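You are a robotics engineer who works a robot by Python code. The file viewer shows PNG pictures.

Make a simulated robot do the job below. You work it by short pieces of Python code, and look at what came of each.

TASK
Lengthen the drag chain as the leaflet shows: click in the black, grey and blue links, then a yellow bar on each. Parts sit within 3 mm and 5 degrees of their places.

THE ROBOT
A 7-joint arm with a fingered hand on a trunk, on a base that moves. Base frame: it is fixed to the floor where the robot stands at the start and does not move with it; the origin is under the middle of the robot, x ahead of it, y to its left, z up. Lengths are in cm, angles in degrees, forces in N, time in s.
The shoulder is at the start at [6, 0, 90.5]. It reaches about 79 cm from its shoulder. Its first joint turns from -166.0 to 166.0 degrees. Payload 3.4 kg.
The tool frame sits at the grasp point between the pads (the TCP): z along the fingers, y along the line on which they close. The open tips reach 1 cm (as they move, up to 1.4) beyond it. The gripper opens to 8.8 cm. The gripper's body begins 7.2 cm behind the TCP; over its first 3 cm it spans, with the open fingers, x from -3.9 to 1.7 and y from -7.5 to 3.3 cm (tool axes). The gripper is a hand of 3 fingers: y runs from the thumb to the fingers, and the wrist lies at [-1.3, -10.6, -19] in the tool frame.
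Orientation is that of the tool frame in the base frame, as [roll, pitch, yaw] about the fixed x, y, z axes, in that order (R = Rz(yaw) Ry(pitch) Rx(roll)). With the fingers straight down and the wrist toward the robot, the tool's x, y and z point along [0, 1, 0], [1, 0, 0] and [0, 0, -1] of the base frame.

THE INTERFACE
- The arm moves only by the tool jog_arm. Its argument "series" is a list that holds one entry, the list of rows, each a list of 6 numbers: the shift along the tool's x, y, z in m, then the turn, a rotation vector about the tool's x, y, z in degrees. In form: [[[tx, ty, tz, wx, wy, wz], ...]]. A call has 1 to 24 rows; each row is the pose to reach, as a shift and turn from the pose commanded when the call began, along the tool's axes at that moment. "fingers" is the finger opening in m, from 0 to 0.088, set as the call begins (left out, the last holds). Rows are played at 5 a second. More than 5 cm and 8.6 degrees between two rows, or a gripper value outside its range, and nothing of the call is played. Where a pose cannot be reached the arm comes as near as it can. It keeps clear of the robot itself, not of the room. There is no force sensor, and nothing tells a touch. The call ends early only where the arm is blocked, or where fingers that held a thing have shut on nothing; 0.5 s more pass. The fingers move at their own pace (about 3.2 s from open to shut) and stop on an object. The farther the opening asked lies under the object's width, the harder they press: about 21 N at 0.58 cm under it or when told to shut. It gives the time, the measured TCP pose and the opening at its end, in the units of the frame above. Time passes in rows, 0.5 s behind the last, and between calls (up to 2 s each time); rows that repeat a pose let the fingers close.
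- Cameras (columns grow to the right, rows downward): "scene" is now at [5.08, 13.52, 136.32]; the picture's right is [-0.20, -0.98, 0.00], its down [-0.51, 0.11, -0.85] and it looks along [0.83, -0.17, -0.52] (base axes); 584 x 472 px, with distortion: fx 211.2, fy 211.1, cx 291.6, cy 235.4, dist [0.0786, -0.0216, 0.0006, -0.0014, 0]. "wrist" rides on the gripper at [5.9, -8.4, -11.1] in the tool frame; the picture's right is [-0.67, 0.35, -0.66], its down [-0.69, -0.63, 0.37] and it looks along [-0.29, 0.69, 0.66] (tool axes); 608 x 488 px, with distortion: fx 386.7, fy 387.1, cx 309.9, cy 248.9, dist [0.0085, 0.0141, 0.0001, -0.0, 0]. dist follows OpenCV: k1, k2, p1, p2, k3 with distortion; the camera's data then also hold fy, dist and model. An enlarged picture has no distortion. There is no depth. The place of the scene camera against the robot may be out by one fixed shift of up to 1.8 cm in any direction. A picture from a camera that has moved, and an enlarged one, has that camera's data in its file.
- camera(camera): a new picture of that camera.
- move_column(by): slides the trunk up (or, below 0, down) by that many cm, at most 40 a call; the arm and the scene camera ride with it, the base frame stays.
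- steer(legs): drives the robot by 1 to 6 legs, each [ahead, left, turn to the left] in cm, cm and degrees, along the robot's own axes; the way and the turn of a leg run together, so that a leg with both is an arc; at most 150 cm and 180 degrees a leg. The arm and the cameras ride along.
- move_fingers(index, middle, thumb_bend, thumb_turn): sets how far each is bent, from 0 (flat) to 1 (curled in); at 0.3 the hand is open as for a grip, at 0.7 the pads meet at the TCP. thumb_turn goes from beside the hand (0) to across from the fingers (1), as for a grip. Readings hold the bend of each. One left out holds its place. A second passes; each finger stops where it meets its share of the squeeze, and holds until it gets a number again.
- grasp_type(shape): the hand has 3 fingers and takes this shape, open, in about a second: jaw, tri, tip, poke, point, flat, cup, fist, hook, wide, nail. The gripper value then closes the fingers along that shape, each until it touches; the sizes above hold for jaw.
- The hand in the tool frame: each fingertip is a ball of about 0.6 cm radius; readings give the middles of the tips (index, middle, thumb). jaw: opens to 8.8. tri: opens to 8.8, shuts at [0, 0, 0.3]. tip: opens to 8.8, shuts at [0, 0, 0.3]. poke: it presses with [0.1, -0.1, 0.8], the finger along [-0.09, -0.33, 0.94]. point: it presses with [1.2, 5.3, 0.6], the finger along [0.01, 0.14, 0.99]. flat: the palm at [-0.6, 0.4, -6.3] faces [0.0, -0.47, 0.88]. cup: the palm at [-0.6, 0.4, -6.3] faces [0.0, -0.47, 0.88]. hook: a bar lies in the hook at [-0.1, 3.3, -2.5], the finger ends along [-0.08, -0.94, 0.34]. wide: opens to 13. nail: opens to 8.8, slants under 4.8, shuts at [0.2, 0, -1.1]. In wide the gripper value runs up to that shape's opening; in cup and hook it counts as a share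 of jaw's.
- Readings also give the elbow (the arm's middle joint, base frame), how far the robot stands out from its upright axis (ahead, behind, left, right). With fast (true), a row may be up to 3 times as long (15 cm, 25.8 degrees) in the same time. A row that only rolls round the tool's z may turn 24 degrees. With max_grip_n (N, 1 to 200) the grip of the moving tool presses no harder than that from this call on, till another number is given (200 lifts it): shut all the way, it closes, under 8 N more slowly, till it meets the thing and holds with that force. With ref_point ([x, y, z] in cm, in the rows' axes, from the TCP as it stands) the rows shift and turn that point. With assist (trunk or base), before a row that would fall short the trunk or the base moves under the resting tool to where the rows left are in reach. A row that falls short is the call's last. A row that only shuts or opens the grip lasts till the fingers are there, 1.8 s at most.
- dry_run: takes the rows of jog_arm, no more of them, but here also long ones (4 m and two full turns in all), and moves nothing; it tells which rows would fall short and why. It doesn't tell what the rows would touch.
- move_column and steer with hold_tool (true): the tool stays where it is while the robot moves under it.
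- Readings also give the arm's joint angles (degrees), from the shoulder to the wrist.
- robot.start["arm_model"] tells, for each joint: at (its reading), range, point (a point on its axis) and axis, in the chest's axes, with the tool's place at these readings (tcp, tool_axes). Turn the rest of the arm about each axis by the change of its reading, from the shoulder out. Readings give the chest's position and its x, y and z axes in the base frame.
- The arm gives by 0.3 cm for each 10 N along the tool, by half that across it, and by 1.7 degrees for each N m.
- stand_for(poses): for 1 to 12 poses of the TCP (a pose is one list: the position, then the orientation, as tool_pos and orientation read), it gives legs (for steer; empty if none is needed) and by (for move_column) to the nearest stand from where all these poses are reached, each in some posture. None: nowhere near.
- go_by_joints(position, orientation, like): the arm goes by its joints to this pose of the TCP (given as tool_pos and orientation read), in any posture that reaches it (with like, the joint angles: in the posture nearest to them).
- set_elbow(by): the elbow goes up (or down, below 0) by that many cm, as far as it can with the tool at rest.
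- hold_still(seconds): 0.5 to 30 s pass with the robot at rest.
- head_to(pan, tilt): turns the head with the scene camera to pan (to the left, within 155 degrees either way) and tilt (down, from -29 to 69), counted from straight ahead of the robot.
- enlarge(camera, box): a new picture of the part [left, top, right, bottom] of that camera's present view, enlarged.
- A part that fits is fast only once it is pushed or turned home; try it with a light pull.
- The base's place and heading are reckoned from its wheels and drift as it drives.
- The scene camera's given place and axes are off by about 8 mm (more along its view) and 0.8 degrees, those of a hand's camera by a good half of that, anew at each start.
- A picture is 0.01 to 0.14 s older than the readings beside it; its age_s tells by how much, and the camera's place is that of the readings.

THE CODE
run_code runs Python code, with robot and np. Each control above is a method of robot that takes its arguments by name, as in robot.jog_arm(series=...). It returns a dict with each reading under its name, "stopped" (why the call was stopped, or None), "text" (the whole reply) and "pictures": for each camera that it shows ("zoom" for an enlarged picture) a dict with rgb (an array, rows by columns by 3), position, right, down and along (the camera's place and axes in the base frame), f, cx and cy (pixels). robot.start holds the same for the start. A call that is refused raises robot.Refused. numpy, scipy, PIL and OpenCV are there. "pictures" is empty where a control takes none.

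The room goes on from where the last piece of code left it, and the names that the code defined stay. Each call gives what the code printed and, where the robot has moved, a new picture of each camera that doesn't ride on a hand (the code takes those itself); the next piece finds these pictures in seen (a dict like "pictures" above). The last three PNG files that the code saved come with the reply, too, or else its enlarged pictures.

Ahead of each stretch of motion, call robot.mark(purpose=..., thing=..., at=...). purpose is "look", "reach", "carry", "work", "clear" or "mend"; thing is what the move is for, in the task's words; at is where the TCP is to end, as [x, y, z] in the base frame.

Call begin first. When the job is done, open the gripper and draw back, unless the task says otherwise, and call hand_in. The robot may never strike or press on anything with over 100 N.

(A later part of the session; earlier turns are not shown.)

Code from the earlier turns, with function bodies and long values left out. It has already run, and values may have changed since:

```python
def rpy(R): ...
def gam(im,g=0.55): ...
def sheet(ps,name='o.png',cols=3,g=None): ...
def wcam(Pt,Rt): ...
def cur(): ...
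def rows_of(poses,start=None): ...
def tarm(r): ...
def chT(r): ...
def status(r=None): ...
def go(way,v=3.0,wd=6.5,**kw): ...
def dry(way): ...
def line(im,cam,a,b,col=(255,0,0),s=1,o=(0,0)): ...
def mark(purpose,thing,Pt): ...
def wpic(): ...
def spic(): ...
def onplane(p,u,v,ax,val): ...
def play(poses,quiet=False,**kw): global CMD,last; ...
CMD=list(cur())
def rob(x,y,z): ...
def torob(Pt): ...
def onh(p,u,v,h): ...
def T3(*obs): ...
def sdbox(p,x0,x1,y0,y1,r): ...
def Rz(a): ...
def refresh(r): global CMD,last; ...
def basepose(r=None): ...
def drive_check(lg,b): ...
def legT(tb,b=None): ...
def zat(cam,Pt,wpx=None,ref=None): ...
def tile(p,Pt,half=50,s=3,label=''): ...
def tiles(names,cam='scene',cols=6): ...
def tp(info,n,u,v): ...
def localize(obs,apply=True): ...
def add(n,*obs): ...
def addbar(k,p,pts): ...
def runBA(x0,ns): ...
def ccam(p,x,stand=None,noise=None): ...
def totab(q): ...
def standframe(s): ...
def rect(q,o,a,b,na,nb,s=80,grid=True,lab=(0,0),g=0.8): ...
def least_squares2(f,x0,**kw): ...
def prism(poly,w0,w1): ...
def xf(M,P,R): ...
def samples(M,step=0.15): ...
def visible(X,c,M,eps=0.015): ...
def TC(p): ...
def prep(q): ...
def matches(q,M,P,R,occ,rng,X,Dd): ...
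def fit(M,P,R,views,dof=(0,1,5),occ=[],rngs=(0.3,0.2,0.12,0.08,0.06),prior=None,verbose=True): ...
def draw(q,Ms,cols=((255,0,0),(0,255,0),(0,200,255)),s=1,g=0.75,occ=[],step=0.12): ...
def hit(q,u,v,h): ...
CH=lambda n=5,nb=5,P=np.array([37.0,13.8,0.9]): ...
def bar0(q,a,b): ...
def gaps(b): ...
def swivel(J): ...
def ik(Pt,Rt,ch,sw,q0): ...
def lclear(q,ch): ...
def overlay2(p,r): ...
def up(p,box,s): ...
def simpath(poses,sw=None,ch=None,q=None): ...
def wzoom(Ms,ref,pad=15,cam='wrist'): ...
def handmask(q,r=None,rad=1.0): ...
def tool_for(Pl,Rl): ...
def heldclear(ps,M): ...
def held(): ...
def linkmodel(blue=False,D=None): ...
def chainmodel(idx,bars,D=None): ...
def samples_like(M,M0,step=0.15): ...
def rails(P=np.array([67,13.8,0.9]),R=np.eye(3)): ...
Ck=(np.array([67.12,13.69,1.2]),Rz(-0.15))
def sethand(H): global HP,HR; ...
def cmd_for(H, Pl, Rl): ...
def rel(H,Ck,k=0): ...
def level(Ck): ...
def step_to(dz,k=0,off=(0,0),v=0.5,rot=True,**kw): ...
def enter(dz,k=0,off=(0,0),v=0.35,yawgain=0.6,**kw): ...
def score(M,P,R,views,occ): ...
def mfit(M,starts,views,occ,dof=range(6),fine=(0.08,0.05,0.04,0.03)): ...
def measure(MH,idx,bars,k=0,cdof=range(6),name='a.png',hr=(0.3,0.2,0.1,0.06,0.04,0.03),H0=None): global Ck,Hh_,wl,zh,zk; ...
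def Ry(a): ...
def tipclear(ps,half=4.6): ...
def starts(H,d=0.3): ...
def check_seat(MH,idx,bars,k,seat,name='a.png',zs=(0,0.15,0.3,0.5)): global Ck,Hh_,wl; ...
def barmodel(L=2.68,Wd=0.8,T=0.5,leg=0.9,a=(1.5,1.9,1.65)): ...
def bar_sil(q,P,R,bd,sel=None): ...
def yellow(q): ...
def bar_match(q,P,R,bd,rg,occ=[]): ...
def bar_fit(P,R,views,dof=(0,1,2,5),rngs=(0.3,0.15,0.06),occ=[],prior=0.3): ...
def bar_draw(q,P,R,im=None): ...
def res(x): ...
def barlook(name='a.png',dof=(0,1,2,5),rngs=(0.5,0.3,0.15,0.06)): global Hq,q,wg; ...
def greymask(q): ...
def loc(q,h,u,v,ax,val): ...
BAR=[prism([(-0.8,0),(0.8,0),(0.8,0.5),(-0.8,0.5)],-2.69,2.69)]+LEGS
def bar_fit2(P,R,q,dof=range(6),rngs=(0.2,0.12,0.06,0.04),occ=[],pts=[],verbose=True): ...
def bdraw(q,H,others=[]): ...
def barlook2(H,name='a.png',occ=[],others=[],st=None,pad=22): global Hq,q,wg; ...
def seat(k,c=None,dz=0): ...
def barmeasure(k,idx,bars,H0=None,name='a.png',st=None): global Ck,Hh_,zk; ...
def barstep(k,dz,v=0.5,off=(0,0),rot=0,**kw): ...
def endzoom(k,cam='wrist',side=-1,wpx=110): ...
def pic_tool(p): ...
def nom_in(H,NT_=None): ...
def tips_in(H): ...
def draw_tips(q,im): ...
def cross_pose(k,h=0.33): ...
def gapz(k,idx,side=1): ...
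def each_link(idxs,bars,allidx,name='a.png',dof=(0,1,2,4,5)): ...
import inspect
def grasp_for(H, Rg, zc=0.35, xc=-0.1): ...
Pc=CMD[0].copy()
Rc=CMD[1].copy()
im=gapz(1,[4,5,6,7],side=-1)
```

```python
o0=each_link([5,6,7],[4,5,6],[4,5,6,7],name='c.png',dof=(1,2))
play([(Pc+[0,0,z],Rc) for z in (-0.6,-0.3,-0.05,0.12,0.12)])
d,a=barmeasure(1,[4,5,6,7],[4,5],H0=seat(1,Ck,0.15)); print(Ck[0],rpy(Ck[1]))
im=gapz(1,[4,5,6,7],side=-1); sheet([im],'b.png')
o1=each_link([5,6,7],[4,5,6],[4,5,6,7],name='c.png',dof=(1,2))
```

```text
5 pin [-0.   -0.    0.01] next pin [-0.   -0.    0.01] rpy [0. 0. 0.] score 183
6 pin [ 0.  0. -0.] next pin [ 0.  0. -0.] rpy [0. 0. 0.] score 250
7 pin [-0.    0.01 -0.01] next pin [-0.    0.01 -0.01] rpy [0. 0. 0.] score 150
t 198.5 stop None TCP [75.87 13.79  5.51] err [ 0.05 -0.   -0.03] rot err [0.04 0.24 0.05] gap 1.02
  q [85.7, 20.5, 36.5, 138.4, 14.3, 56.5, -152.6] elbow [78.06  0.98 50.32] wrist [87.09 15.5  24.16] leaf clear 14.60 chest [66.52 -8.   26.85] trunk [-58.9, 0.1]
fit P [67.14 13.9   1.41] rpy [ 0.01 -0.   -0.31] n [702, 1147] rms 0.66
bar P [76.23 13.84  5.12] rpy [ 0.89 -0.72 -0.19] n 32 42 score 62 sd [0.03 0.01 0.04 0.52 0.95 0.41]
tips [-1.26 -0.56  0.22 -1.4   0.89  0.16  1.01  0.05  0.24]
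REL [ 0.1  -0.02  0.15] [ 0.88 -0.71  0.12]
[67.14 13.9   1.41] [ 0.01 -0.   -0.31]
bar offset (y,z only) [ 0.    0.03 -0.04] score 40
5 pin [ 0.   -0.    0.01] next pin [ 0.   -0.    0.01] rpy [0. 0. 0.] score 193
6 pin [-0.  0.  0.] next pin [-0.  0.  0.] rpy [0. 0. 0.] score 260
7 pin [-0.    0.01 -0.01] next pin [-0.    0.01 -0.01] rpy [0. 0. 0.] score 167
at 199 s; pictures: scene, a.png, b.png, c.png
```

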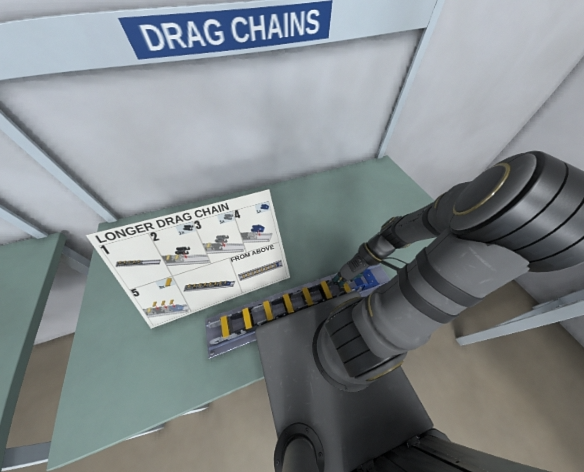

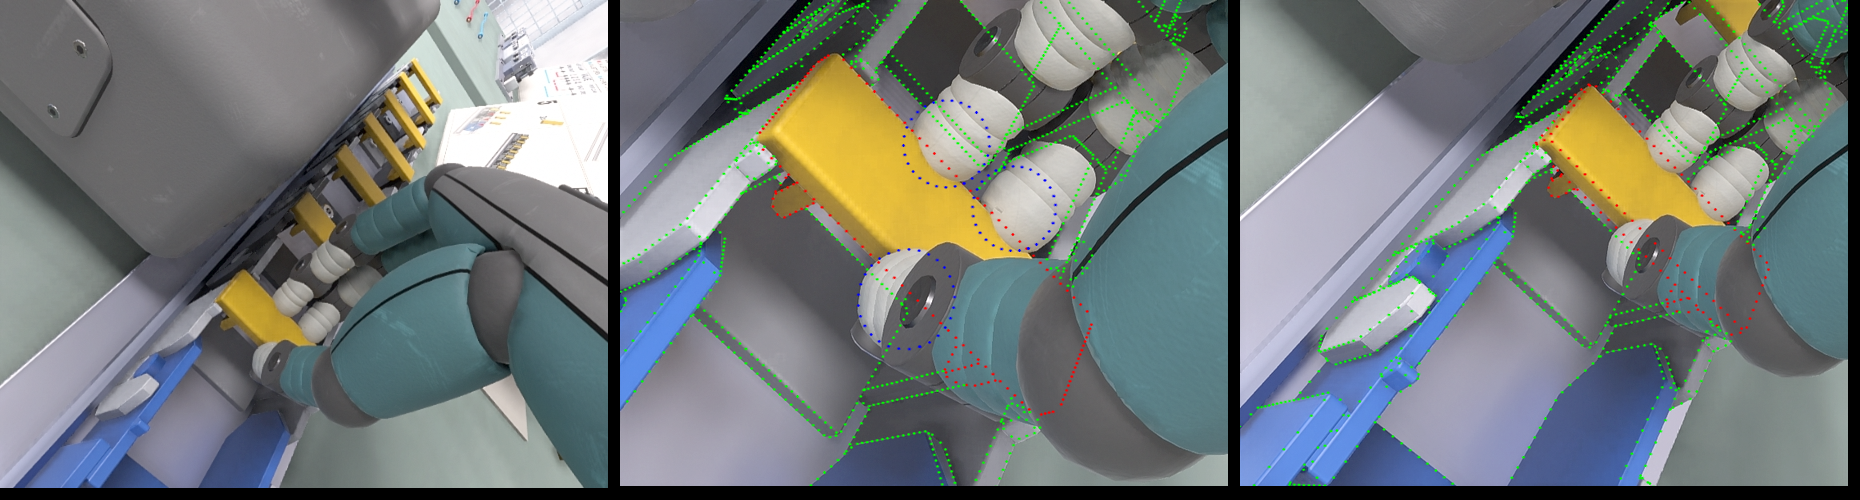

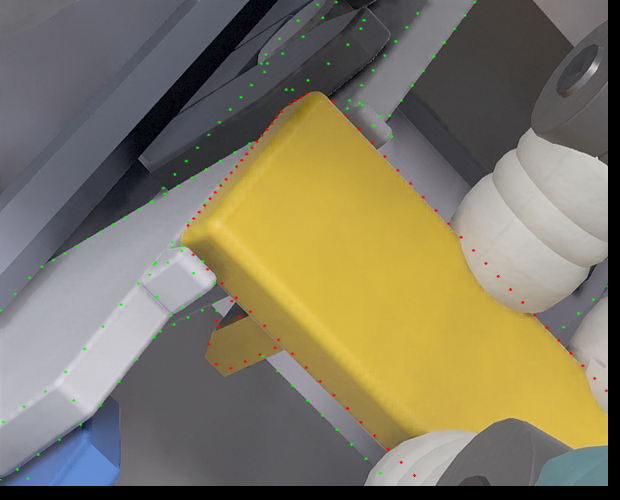

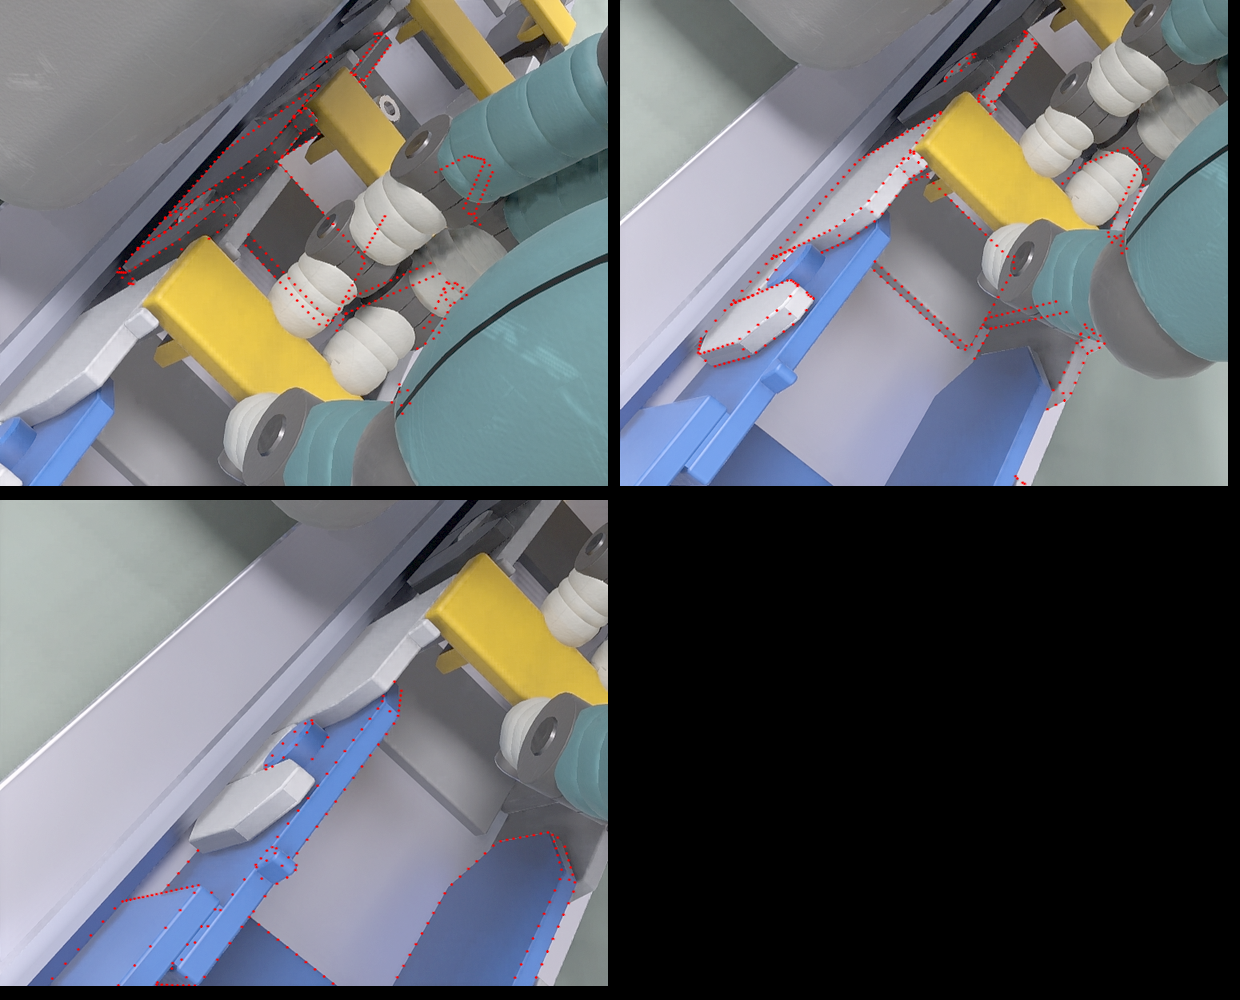

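```python
play([(Pc+[0,0,z],Rc) for z in (0.3,0.42)])
d,a=barmeasure(1,[4,5,6,7],[4,5],H0=seat(1,Ck,0.15)); print(Ck[0],rpy(Ck[1]))
im=gapz(1,[4,5,6,7],side=-1); sheet([im],'b.png')
o1=each_link([4,5,6,7],[4,5,6],[3,4,5,6,7],name='c.png',dof=(1,2))
```

```text
t 199.2 stop None TCP [76.01 13.92  5.93] err [0.19 0.13 0.09] rot err [0.04 0.24 0.05] gap 1.03
  q [86.0, 19.5, 36.9, 138.4, 14.8, 57.4, -152.7] elbow [77.64  0.94 50.54] wrist [87.1  15.57 24.59] leaf clear 14.72 chest [66.51 -7.97 26.87] trunk [-58.9, 0.1]
fit P [67.3  13.92  1.28] rpy [-0.04 -0.1  -0.18] n [340, 798] rms 0.66
bar P [76.2  13.97  5.41] rpy [-0.18 -2.19  0.45] n 37 41 score 63 sd [0.03 0.01 0.03 0.54 0.89 0.4 ]
tips [-1.28 -0.6   0.15 -1.4   0.86  0.12  0.98  0.11  0.1 ]
REL [-0.09  0.07  0.55] [-0.14 -2.09  0.63]
[67.3  13.92  1.28] [-0.04 -0.1  -0.18]
bar offset (y,z only) [0.   0.03 0.62] score 41
4 pin [-0.    0.01 -0.  ] next pin [-0.    0.01 -0.  ] rpy [0. 0. 0.] score 212
5 pin [-0.   -0.   -0.04] next pin [-0.   -0.   -0.04] rpy [0. 0. 0.] score 108
6 pin [-0.    0.02  0.01] next pin [-0.    0.02  0.01] rpy [0. 0. 0.] score 110
7 pin [ 0.   -0.01 -0.  ] next pin [ 0.   -0.01 -0.  ] rpy [0. 0. 0.] score 41
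at 199 s; pictures: scene, a.png, b.png, c.png
```

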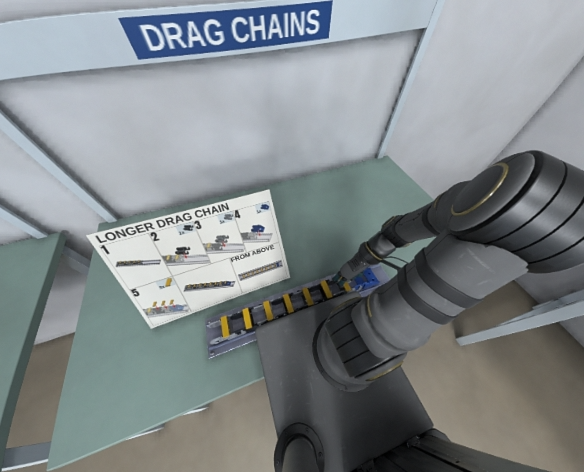

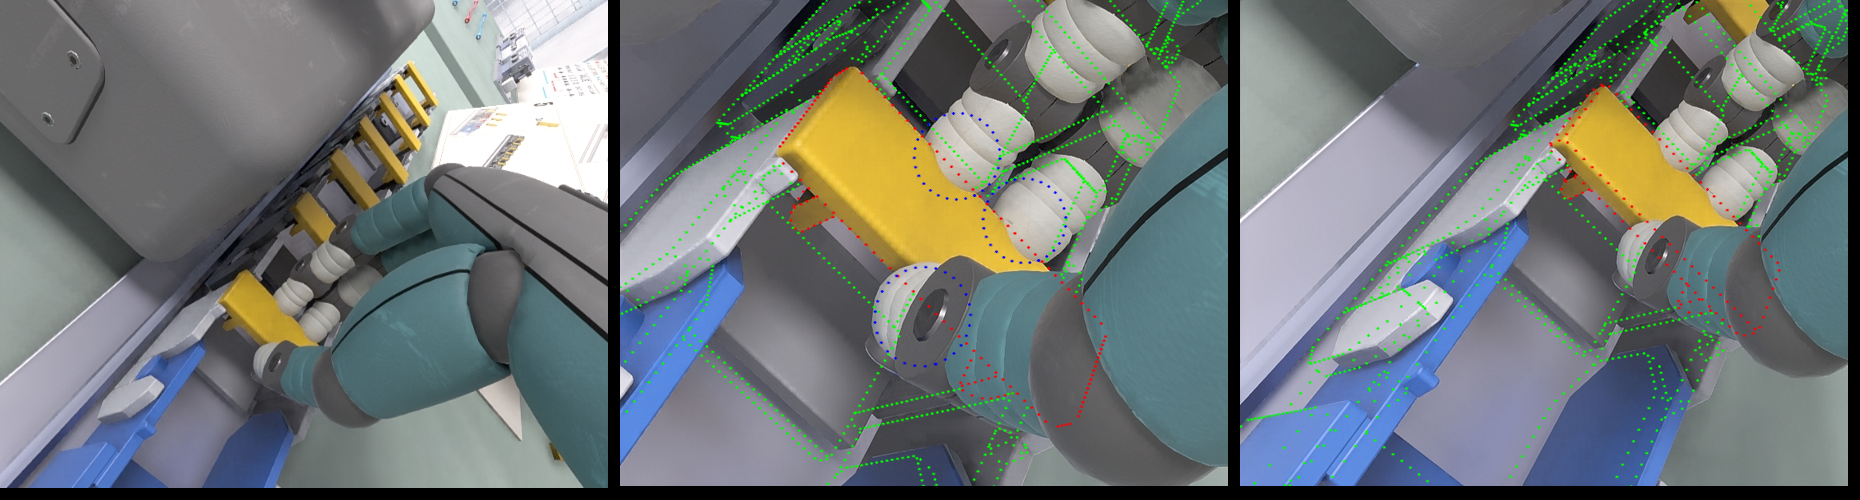

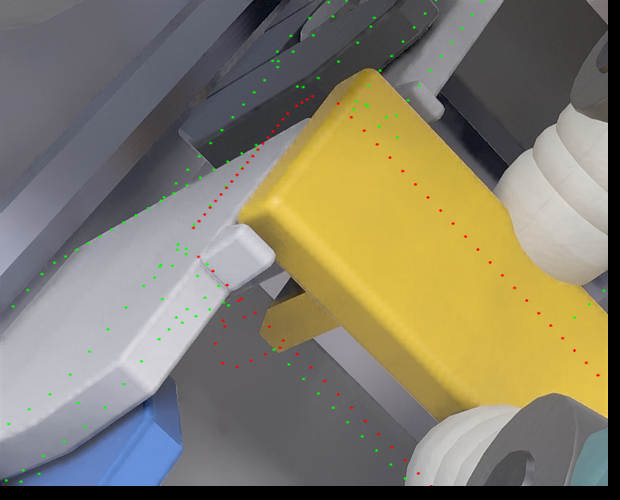

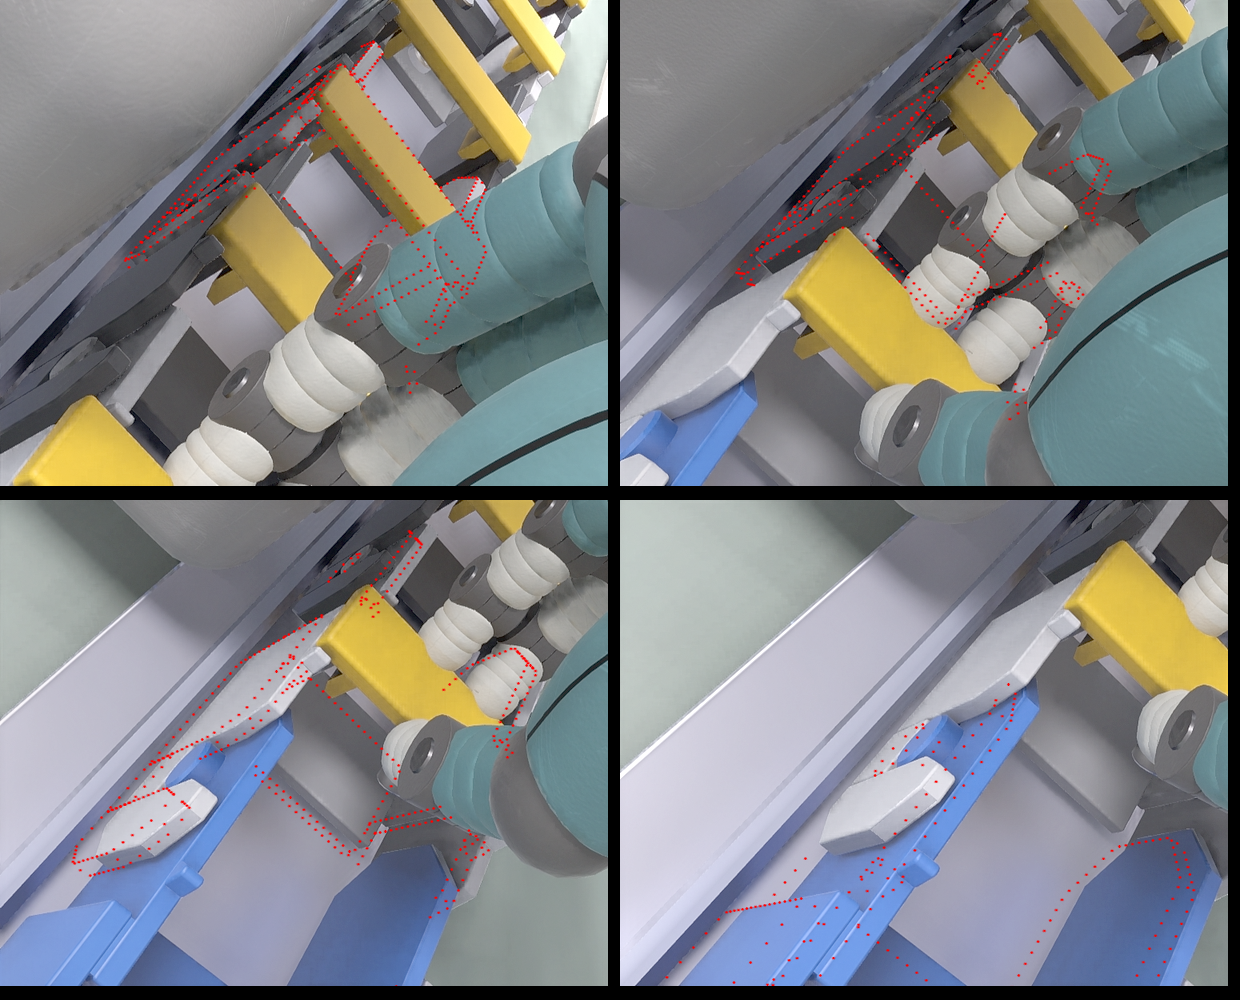

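```python
wl=wpic(); full=handmask(TC(wl))
def tilted(deg,u=0):
    Q=Ck[1]@Ry(-deg); pv=np.array([u,0,1.8]); return Ck[0]+Ck[1]@pv-Q@pv,Q
res_={}
for i in (5,6,7):
    M=chainmodel([i],[i] if i<7 else []); z=handmask(TC(wzoom([xf(M,*tilted(2.5))],wl)),rad=1.1); best=None
    for dg in (0,1,2,2.5,3,3.5):
        H=tilted(dg); occ=xf(chainmodel([j for j in (4,5,6,7) if j!=i],[b for b in (4,5,6) if b!=i]),*tilted(2.5))+rails(*Ck)
        h=fit(M,*H,[z],dof=(0,1,2,4),occ=occ,rngs=(0.15,0.1,0.06,0.04),verbose=False); s=score(M,*h,[z],occ)
        if best is None or s>best[0]: best=(s,h)
    h=best[1]; f=lambda u:Ck[1].T@(h[0]+h[1]@[u,0,1.8]-Ck[0])-[u,0,1.8]
    print(i,'pin',f(6*(i-5)),'next',f(6*(i-4)),rpy(Ck[1].T@h[1]),best[0]); res_[i]=draw(z,[xf(M,*h)],occ=occ,step=.2,g=.6)
sheet(list(res_.values()),'a.png')
```

```text
5 pin [ 0.35 -0.06  0.55] next [ 0.34 -0.06  0.83] [-0.   -2.67  0.  ] 181.61750701114266
6 pin [-0.16  0.1   0.39] next [-0.16  0.1   0.45] [-0.01 -0.65  0.  ] 212.49444091463468
7 pin [-0.19  0.15  0.38] next [-0.2   0.15  0.71] [-0.   -3.21  0.  ] 105.20542215850263
at 199 s; pictures: a.png
```

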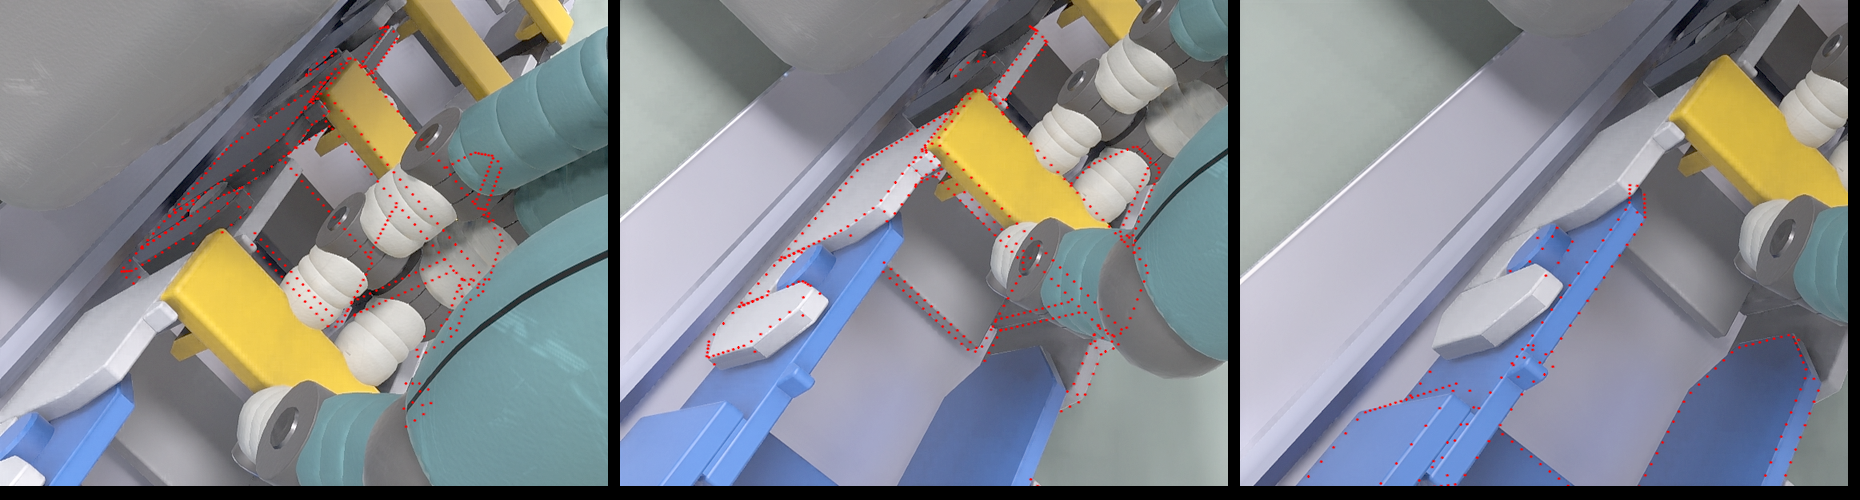

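```python
Ck_flat=Ck
MG=chainmodel([5,6,7],[5,6]); zs=[handmask(TC(wzoom([xf(chainmodel([i],[]),*tilted(2.5))],wl)),rad=1.1) for i in (5,6,7)]
occ=rails(*Ck)
cands=[]
for dg,u in [(2.5,0),(3,0),(2,0),(1.6,-6),(2,-6),(1.2,-12),(1,-18)]:
    h=fit(MG,*tilted(dg,u),zs,dof=range(6),occ=occ,rngs=(0.25,0.15,0.1,0.06,0.04),verbose=False); s=score(MG,*h,zs,occ); cands.append((s,h)); print(dg,u,s,h[0]-Ck[0],rpy(h[1]))
Ck=max(cands,key=lambda c:c[0])[1]
o1=each_link([4,5,6,7],[4,5,6],[3,4,5,6,7],name='a.png',dof=(1,2))
im=gapz(1,[4,5,6,7],side=-1); sheet([im],'b.png')
```

```text
2.5 0 1517.6110641187568 [-0.13 -0.05  0.28] [-0.81 -0.98  0.4 ]
3 0 1522.5353740795285 [-0.14 -0.05  0.29] [-0.8  -0.91  0.42]
2 0 1482.3462345050752 [-0.12 -0.05  0.25] [-0.84 -1.14  0.36]
1.6 -6 1523.1390332125288 [-0.14 -0.05  0.29] [-0.8  -0.91  0.42]
2 -6 1522.6303965104898 [-0.14 -0.05  0.29] [-0.8  -0.91  0.42]
1.2 -12 1522.9847250727678 [-0.14 -0.05  0.29] [-0.8  -0.91  0.42]
1 -18 1523.1519377958384 [-0.14 -0.05  0.29] [-0.8  -0.91  0.42]
4 pin [0.   0.04 0.04] next pin [0.   0.04 0.04] rpy [0. 0. 0.] score 108
5 pin [-0.    0.   -0.01] next pin [-0.    0.   -0.01] rpy [0. 0. 0.] score 172
6 pin [-0. -0. -0.] next pin [-0. -0. -0.] rpy [0. 0. 0.] score 264
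7 pin [0. 0. 0.] next pin [0. 0. 0.] rpy [0. 0. 0.] score 167
bar offset (y,z only) [ 0.    0.03 -0.03] score 36
at 199 s; pictures: a.png, b.png
```

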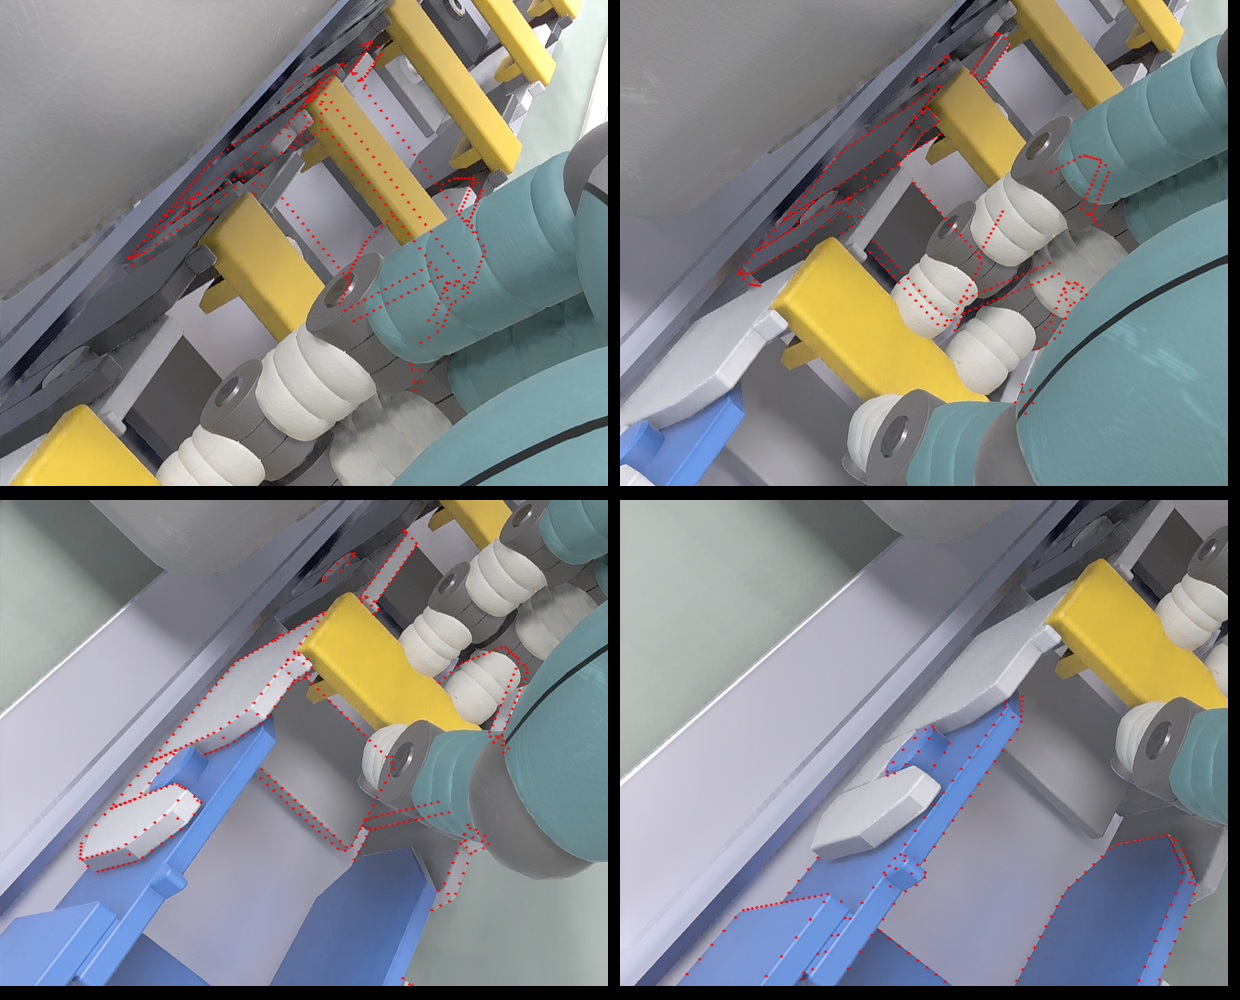

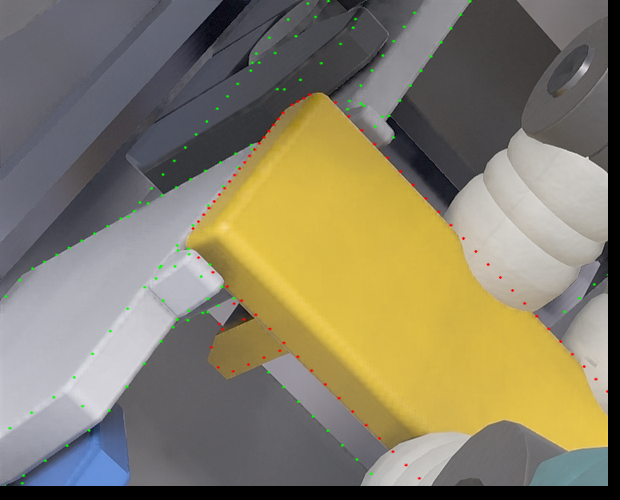

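```python
Ck_up=Ck
pj=Ck_flat[0]+[0,0,1.8]
z1=zat('wrist',pj+[0,-2.3,0.5],110); z2=zat('scene',pj+[0,0,0.5],60); z3=zat('scene',pj+[-12,0,0.5],110)
sheet([gam(z1['rgb'],.55),gam(z2['rgb'],.6),gam(z3['rgb'],.7)],'a.png')
MO=chainmodel(range(5),range(5)); zo=[handmask(TC(wzoom([xf(chainmodel([i,i+1],[]),*Ck_flat)],wl)),rad=1.1) for i in (0,2,3)]
occ=rails(*Ck_flat)+xf(MG,*Ck_up)
for H in (Ck_flat,Ck_up):
    h=fit(MO,*H,zo,dof=(0,1,2,4,5),occ=occ,rngs=(0.25,0.15,0.1,0.06,0.04)); print(score(MO,*h,zo,occ))
print(Ck_flat[0],Ck_up[0])
```

```text
fit P [67.26 13.93  1.24] rpy [-0.04 -0.07 -0.23] n [1732, 1768, 1367] rms 0.56
3736.530168433451
fit P [67.23 13.93  1.21] rpy [-0.8  -0.01  0.57] n [1126, 1270, 1037] rms 0.66
2197.3304336920028
[67.3  13.92  1.28] [67.15 13.87  1.56]
at 199 s; pictures: a.png
```

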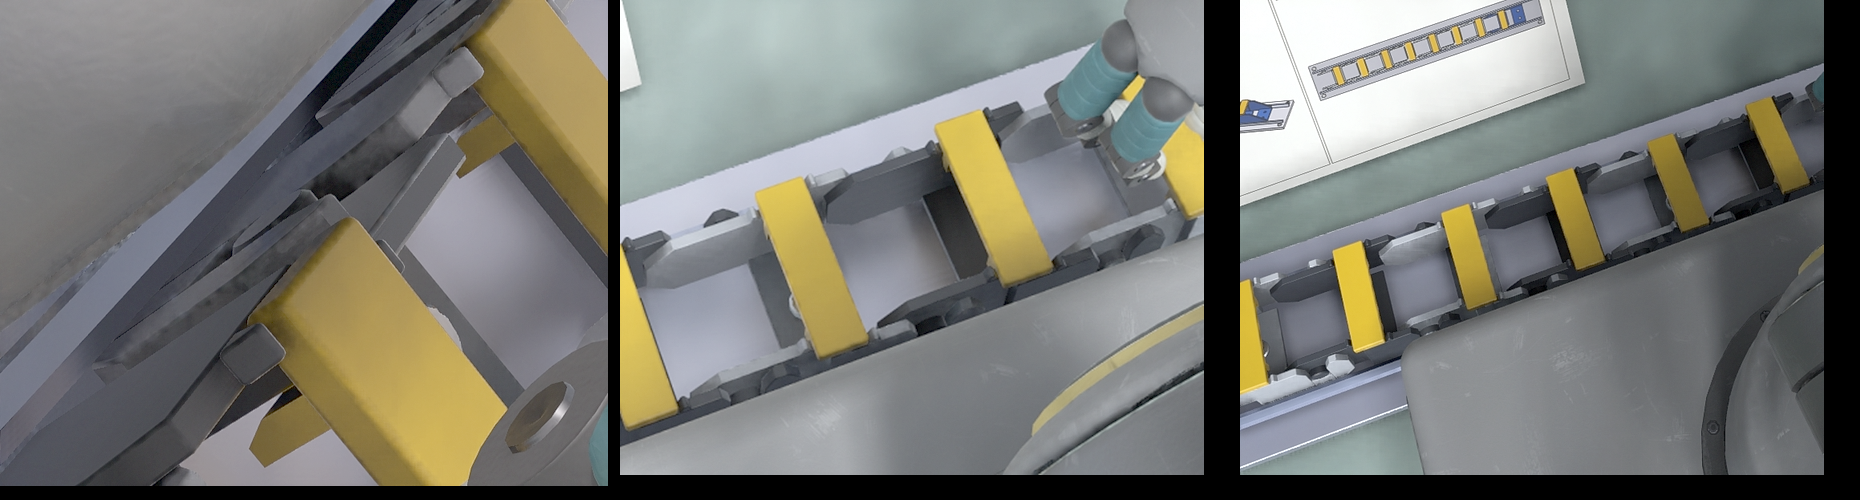

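```python
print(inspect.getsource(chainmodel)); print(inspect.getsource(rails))
np.set_printoptions(linewidth=200)
for V_,E_,H_ in chainmodel([5],[]):
    if V_[:,1].mean()>=-0.01: print('y',V_[:,1].min().round(2),V_[:,1].max().round(2),np.unique(V_[:,[0,2]].round(2),axis=0).tolist())
print('blue')
for V_,E_,H_ in chainmodel([7],[]):
    if V_[:,1].mean()>=-0.01: print(V_.min(0),V_.max(0))
print('rails')
for V_,E_,H_ in rails(np.zeros(3),np.eye(3)): print(V_.min(0),V_.max(0))
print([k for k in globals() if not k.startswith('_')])
```

```text
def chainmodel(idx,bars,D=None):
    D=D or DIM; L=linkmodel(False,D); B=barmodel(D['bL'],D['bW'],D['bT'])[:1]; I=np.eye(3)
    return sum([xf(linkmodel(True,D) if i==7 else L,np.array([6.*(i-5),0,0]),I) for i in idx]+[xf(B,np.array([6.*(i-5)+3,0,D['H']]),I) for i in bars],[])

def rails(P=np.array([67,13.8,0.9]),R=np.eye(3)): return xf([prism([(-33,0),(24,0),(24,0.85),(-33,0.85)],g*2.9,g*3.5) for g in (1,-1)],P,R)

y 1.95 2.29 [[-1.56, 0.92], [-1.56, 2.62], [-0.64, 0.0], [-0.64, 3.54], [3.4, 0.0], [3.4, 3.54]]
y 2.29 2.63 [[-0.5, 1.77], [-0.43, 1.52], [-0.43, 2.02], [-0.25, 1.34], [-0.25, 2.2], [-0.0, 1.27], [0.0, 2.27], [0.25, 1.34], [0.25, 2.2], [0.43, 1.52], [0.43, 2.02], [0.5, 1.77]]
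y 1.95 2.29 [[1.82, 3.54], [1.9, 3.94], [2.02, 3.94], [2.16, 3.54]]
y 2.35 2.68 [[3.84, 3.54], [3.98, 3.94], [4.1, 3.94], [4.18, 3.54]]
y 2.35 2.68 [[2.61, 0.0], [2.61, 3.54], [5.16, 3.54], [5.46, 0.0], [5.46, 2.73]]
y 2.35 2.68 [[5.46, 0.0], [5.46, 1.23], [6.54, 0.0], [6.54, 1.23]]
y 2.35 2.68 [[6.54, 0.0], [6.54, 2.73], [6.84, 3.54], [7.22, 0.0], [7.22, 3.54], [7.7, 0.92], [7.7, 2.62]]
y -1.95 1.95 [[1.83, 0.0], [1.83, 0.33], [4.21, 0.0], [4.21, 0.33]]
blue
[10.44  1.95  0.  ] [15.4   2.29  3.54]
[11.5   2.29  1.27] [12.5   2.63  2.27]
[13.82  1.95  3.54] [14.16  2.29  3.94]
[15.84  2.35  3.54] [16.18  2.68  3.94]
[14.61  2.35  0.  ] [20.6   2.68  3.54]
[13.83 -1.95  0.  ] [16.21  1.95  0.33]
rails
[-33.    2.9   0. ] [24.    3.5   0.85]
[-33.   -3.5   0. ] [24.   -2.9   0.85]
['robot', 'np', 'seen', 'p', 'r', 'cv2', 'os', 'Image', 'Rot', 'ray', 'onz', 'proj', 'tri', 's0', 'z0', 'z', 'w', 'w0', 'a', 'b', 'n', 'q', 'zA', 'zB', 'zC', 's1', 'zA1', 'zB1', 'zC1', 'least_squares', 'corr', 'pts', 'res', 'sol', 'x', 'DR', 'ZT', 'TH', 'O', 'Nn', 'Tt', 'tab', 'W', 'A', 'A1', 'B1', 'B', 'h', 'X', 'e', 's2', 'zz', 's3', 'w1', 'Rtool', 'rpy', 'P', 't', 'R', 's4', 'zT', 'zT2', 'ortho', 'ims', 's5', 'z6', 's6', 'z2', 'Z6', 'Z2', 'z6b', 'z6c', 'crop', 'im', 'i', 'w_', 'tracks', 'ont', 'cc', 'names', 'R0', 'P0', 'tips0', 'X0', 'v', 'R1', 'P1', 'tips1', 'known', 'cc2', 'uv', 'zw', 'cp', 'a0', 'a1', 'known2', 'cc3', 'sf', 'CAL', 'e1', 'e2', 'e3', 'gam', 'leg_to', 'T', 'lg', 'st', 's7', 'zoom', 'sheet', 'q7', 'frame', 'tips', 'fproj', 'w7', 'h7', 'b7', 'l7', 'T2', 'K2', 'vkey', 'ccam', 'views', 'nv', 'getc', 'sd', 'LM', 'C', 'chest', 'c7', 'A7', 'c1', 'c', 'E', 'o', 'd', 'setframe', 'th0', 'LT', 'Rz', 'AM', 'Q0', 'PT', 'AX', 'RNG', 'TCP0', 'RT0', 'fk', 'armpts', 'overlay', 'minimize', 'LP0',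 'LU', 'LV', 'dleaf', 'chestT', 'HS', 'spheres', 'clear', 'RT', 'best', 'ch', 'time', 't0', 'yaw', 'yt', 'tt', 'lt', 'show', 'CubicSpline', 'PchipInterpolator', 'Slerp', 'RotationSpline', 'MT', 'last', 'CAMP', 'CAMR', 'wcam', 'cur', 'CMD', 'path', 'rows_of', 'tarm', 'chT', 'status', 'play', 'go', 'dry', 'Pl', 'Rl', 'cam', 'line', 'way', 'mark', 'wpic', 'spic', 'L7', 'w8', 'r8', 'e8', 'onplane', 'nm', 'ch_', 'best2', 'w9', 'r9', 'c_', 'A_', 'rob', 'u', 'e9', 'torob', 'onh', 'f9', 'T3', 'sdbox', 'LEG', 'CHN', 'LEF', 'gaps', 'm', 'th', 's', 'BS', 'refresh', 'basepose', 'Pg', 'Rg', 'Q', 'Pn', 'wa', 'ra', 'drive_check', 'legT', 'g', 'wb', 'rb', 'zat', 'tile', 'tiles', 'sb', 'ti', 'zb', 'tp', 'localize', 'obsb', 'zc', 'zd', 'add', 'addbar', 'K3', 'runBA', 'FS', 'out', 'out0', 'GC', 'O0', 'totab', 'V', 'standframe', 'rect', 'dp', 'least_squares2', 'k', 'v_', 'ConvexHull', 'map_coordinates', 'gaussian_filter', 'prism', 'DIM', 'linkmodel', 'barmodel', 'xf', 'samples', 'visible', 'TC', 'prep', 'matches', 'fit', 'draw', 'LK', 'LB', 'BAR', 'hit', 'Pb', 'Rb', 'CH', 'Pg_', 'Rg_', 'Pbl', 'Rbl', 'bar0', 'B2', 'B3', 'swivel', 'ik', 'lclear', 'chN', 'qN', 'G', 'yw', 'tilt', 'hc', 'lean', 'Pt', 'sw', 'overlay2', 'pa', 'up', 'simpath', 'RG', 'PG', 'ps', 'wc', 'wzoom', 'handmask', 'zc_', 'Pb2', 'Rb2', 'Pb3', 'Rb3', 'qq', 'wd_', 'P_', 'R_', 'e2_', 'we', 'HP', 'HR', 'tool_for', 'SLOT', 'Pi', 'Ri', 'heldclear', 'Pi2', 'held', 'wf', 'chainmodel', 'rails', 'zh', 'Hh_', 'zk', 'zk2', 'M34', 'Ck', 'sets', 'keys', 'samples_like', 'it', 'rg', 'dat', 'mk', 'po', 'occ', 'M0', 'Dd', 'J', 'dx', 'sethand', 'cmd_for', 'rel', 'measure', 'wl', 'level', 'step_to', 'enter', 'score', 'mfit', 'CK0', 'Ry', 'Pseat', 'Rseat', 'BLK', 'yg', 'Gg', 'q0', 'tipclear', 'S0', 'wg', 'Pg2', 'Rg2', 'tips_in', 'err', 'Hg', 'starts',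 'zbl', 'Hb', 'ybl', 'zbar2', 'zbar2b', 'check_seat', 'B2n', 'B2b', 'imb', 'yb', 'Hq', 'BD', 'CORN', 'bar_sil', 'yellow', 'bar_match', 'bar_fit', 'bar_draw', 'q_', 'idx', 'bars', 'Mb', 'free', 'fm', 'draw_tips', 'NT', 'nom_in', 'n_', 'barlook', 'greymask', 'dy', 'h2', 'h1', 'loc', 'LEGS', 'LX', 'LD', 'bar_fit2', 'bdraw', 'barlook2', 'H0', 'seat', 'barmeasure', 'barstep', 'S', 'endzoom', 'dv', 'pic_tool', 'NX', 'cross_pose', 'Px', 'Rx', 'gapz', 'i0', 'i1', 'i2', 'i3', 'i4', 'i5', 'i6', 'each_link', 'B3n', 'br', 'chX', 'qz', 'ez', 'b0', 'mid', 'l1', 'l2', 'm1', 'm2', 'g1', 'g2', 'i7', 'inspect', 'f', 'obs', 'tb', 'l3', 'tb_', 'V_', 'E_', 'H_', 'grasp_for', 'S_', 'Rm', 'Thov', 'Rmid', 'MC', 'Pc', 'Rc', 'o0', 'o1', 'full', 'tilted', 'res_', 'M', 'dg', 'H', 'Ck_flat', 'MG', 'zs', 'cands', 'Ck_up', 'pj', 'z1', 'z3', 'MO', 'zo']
at 199 s; pictures: none, as the robot has not moved
```

```python
Ck_old=fit(MO,*Ck_flat,zo,dof=range(6),occ=rails(*Ck_flat)+xf(MG,*Ck_up),rngs=(0.1,0.06,0.04))
MB=chainmodel([5],[5])+xf(BAR[1:],np.array([3,0,3.57]),np.eye(3))
zB1_=handmask(TC(zat('wrist',Ck_up[0]+[1.5,-1.5,2.5],130)),rad=1.1); zB2_=handmask(TC(zat('wrist',Ck_up[0]+[5.5,-2,2.5],130)),rad=1.1)
occ=xf(MO,*Ck_old)+xf(chainmodel([6,7],[6]),*Ck_up)+rails(*Ck_old)
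def hb(phi):
    pv=np.array([6,0,1.77]); Q=Ck_up[1]@Ry(-phi); return Ck_up[0]+Ck_up[1]@pv-Q@pv,Q
for phi in np.arange(-1,4.1,0.5):
    H=hb(phi); print(phi,'pin',Ck_old[1].T@(H[0]+H[1]@[0,0,1.77]-Ck_old[0])-[0,0,1.77],'%.0f'%score(MB,*H,[zB1_,zB2_],occ))
sheet([draw(zB1_,[xf(MB,*hb(p_))],occ=occ,step=.15,g=.55) for p_ in (0,3)],'a.png')
```

```text
fit P [67.25 13.93  1.24] rpy [-0.13 -0.06 -0.23] n [1735, 1762, 1365] rms 0.56
-1.0 pin [-0.13 -0.04  0.43] 203
-0.5 pin [-0.13 -0.04  0.38] 219
0.0 pin [-0.12 -0.04  0.33] 231
0.5 pin [-0.12 -0.04  0.28] 196
1.0 pin [-0.12 -0.04  0.22] 169
1.5 pin [-0.12 -0.04  0.17] 155
2.0 pin [-0.12 -0.04  0.12] 144
2.5 pin [-0.11 -0.04  0.07] 134
3.0 pin [-0.11 -0.04  0.01] 124
3.5 pin [-0.11 -0.04 -0.04] 122
4.0 pin [-0.1  -0.04 -0.09] 116
at 199 s; pictures: a.png
```

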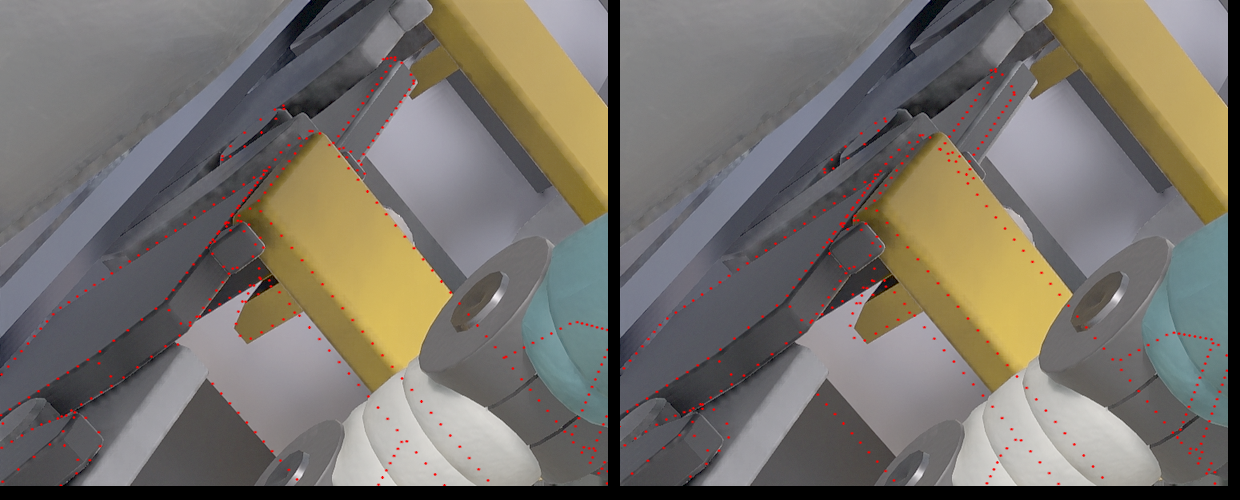

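```python
mark('mend','black link',CMD[0]+[0,0,2.4])
go([(CMD[0]+[0,0,2.4],CMD[1])],v=0.7)
def groupmeasure(G0,name='a.png'):
    global Ck_old,Gk
    wl=wpic()
    zo=[handmask(TC(wzoom([xf(chainmodel([i,i+1],[]),*Ck_old)],wl)),rad=1.1) for i in (1,3)]
    zs=[handmask(TC(wzoom([xf(chainmodel([i],[]),*G0)],wl)),rad=1.1) for i in (5,6,7)]
    occ=rails(*Ck_old)+xf(MO,*Ck_old); c=[]
    for dg in (0,1,-1,2,-2):
        pv=np.array([9,0,3.8]); Q=G0[1]@Ry(dg); H=(G0[0]+G0[1]@pv-Q@pv,Q)
        h=fit(MG,*H,zs,dof=range(6),occ=occ,rngs=(0.25,0.15,0.1,0.06,0.04,0.04),verbose=False); c.append((score(MG,*h,zs,occ),h))
    s,Gk=max(c,key=lambda c:c[0]); print('group',Gk[0],rpy(Gk[1]),[int(a) for a,b in c])
    occ=rails(*Ck_old)+xf(MG,*Gk); c=[]
    for dz in (0,0.15,-0.15):
        h=fit(MO,Ck_old[0]+[0,0,dz],Ck_old[1],zo,dof=range(6),occ=occ,rngs=(0.25,0.15,0.1,0.06,0.04,0.04),verbose=False); c.append((score(MO,*h,zo,occ),h))
    s,Ck_old=max(c,key=lambda c:c[0]); print('old',Ck_old[0],rpy(Ck_old[1]),[int(a) for a,b in c])
    f=lambda u:Ck_old[1].T@(Gk[0]+Gk[1]@[u,0,1.77]-Ck_old[0])-[u,0,1.77]
    print('REL pin',f(0),'grip',f(9),'tail',f(20.6),'rpy',rpy(Ck_old[1].T@Gk[1]))
    sheet([gam(wl['rgb'],.75),draw(zs[0],[xf(MG,*Gk),xf(MO,*Ck_old)],step=.2,g=.6,occ=rails(*Ck_old)),draw(zs[2],[xf(MG,*Gk)],step=.2,g=.7,occ=rails(*Ck_old))],name)
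groupmeasure((Ck_up[0]+[0,0,2.35],Ck_up[1]))
```

```text
t 200.8 stop None TCP [75.86 13.82  8.26] err [0.04 0.03 0.02] rot err [0.04 0.24 0.05] gap 0.91
  q [87.3, 13.3, 38.4, 138.6, 17.9, 62.9, -153.8] elbow [75.01  0.62 51.63] wrist [87.09 15.58 26.99] leaf clear 15.61 chest [66.5  -7.98 26.87] trunk [-58.9, 0.1]
group [67.23 13.95  4.02] [-0.83 -1.7   0.11] [1497, 1497, 1496, 1497, 1497]
old [67.29 13.92  1.43] [-0.13 -0.2  -0.31] [2426, 2425, 1396]
REL pin [-0.1   0.05  2.59] grip [-0.1   0.11  2.83] tail [-0.11  0.19  3.13] rpy [-0.7  -1.5   0.41]
at 201 s; pictures: scene, a.png
```

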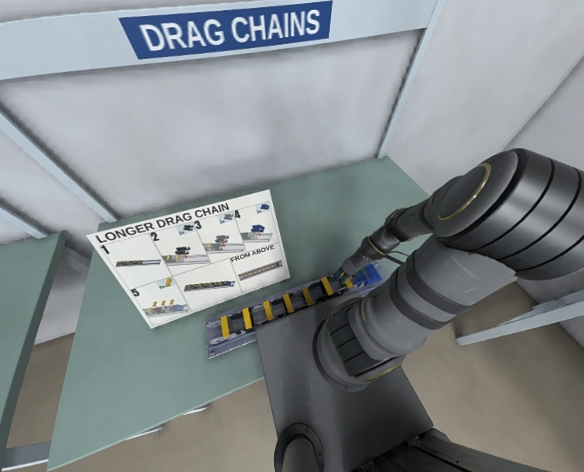

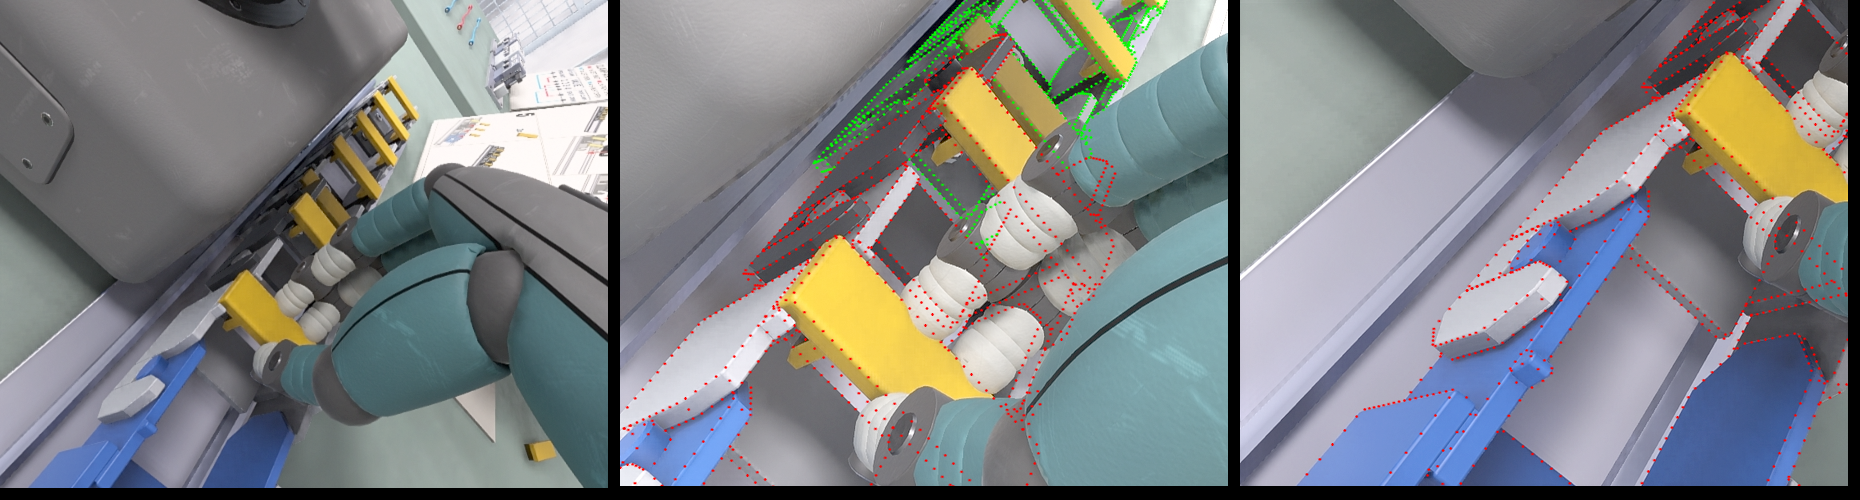

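```python
Rc2=Rz(-0.2)@Rc; Pc2=Pc+[0,-0.04,0]
mark('mend','black link',Pc2)
go([(Pc2+[0,0,1.6],Rc2),(Pc2+[0,0,0.0],Rc2)],v=0.55)
groupmeasure((Ck_old[0]+[0,0,0.0],Ck_old[1]))
```

```text
t 202.9 stop None TCP [75.94 13.86  5.65] err [0.12 0.12 0.23] rot err [0.04 0.34 0.25] gap 0.91
  q [85.4, 20.1, 36.3, 138.4, 14.6, 56.8, -152.7] elbow [77.88  1.03 50.41] wrist [87.07 15.56 24.31] leaf clear 14.62 chest [66.52 -7.99 26.87] trunk [-58.9, 0.1]
group [67.29 14.06  1.25] [ 3.42 -1.32 -0.33] [681, 622, 710, 551, 659]
old [67.15 13.89  1.31] [ 0.33 -0.07 -0.7 ] [1697, 1757, 1597]
REL pin [ 0.1   0.07 -0.07] grip [0.1  0.13 0.13] tail [0.09 0.21 0.38] rpy [ 3.09 -1.25  0.38]
at 203 s; pictures: scene, a.png
```

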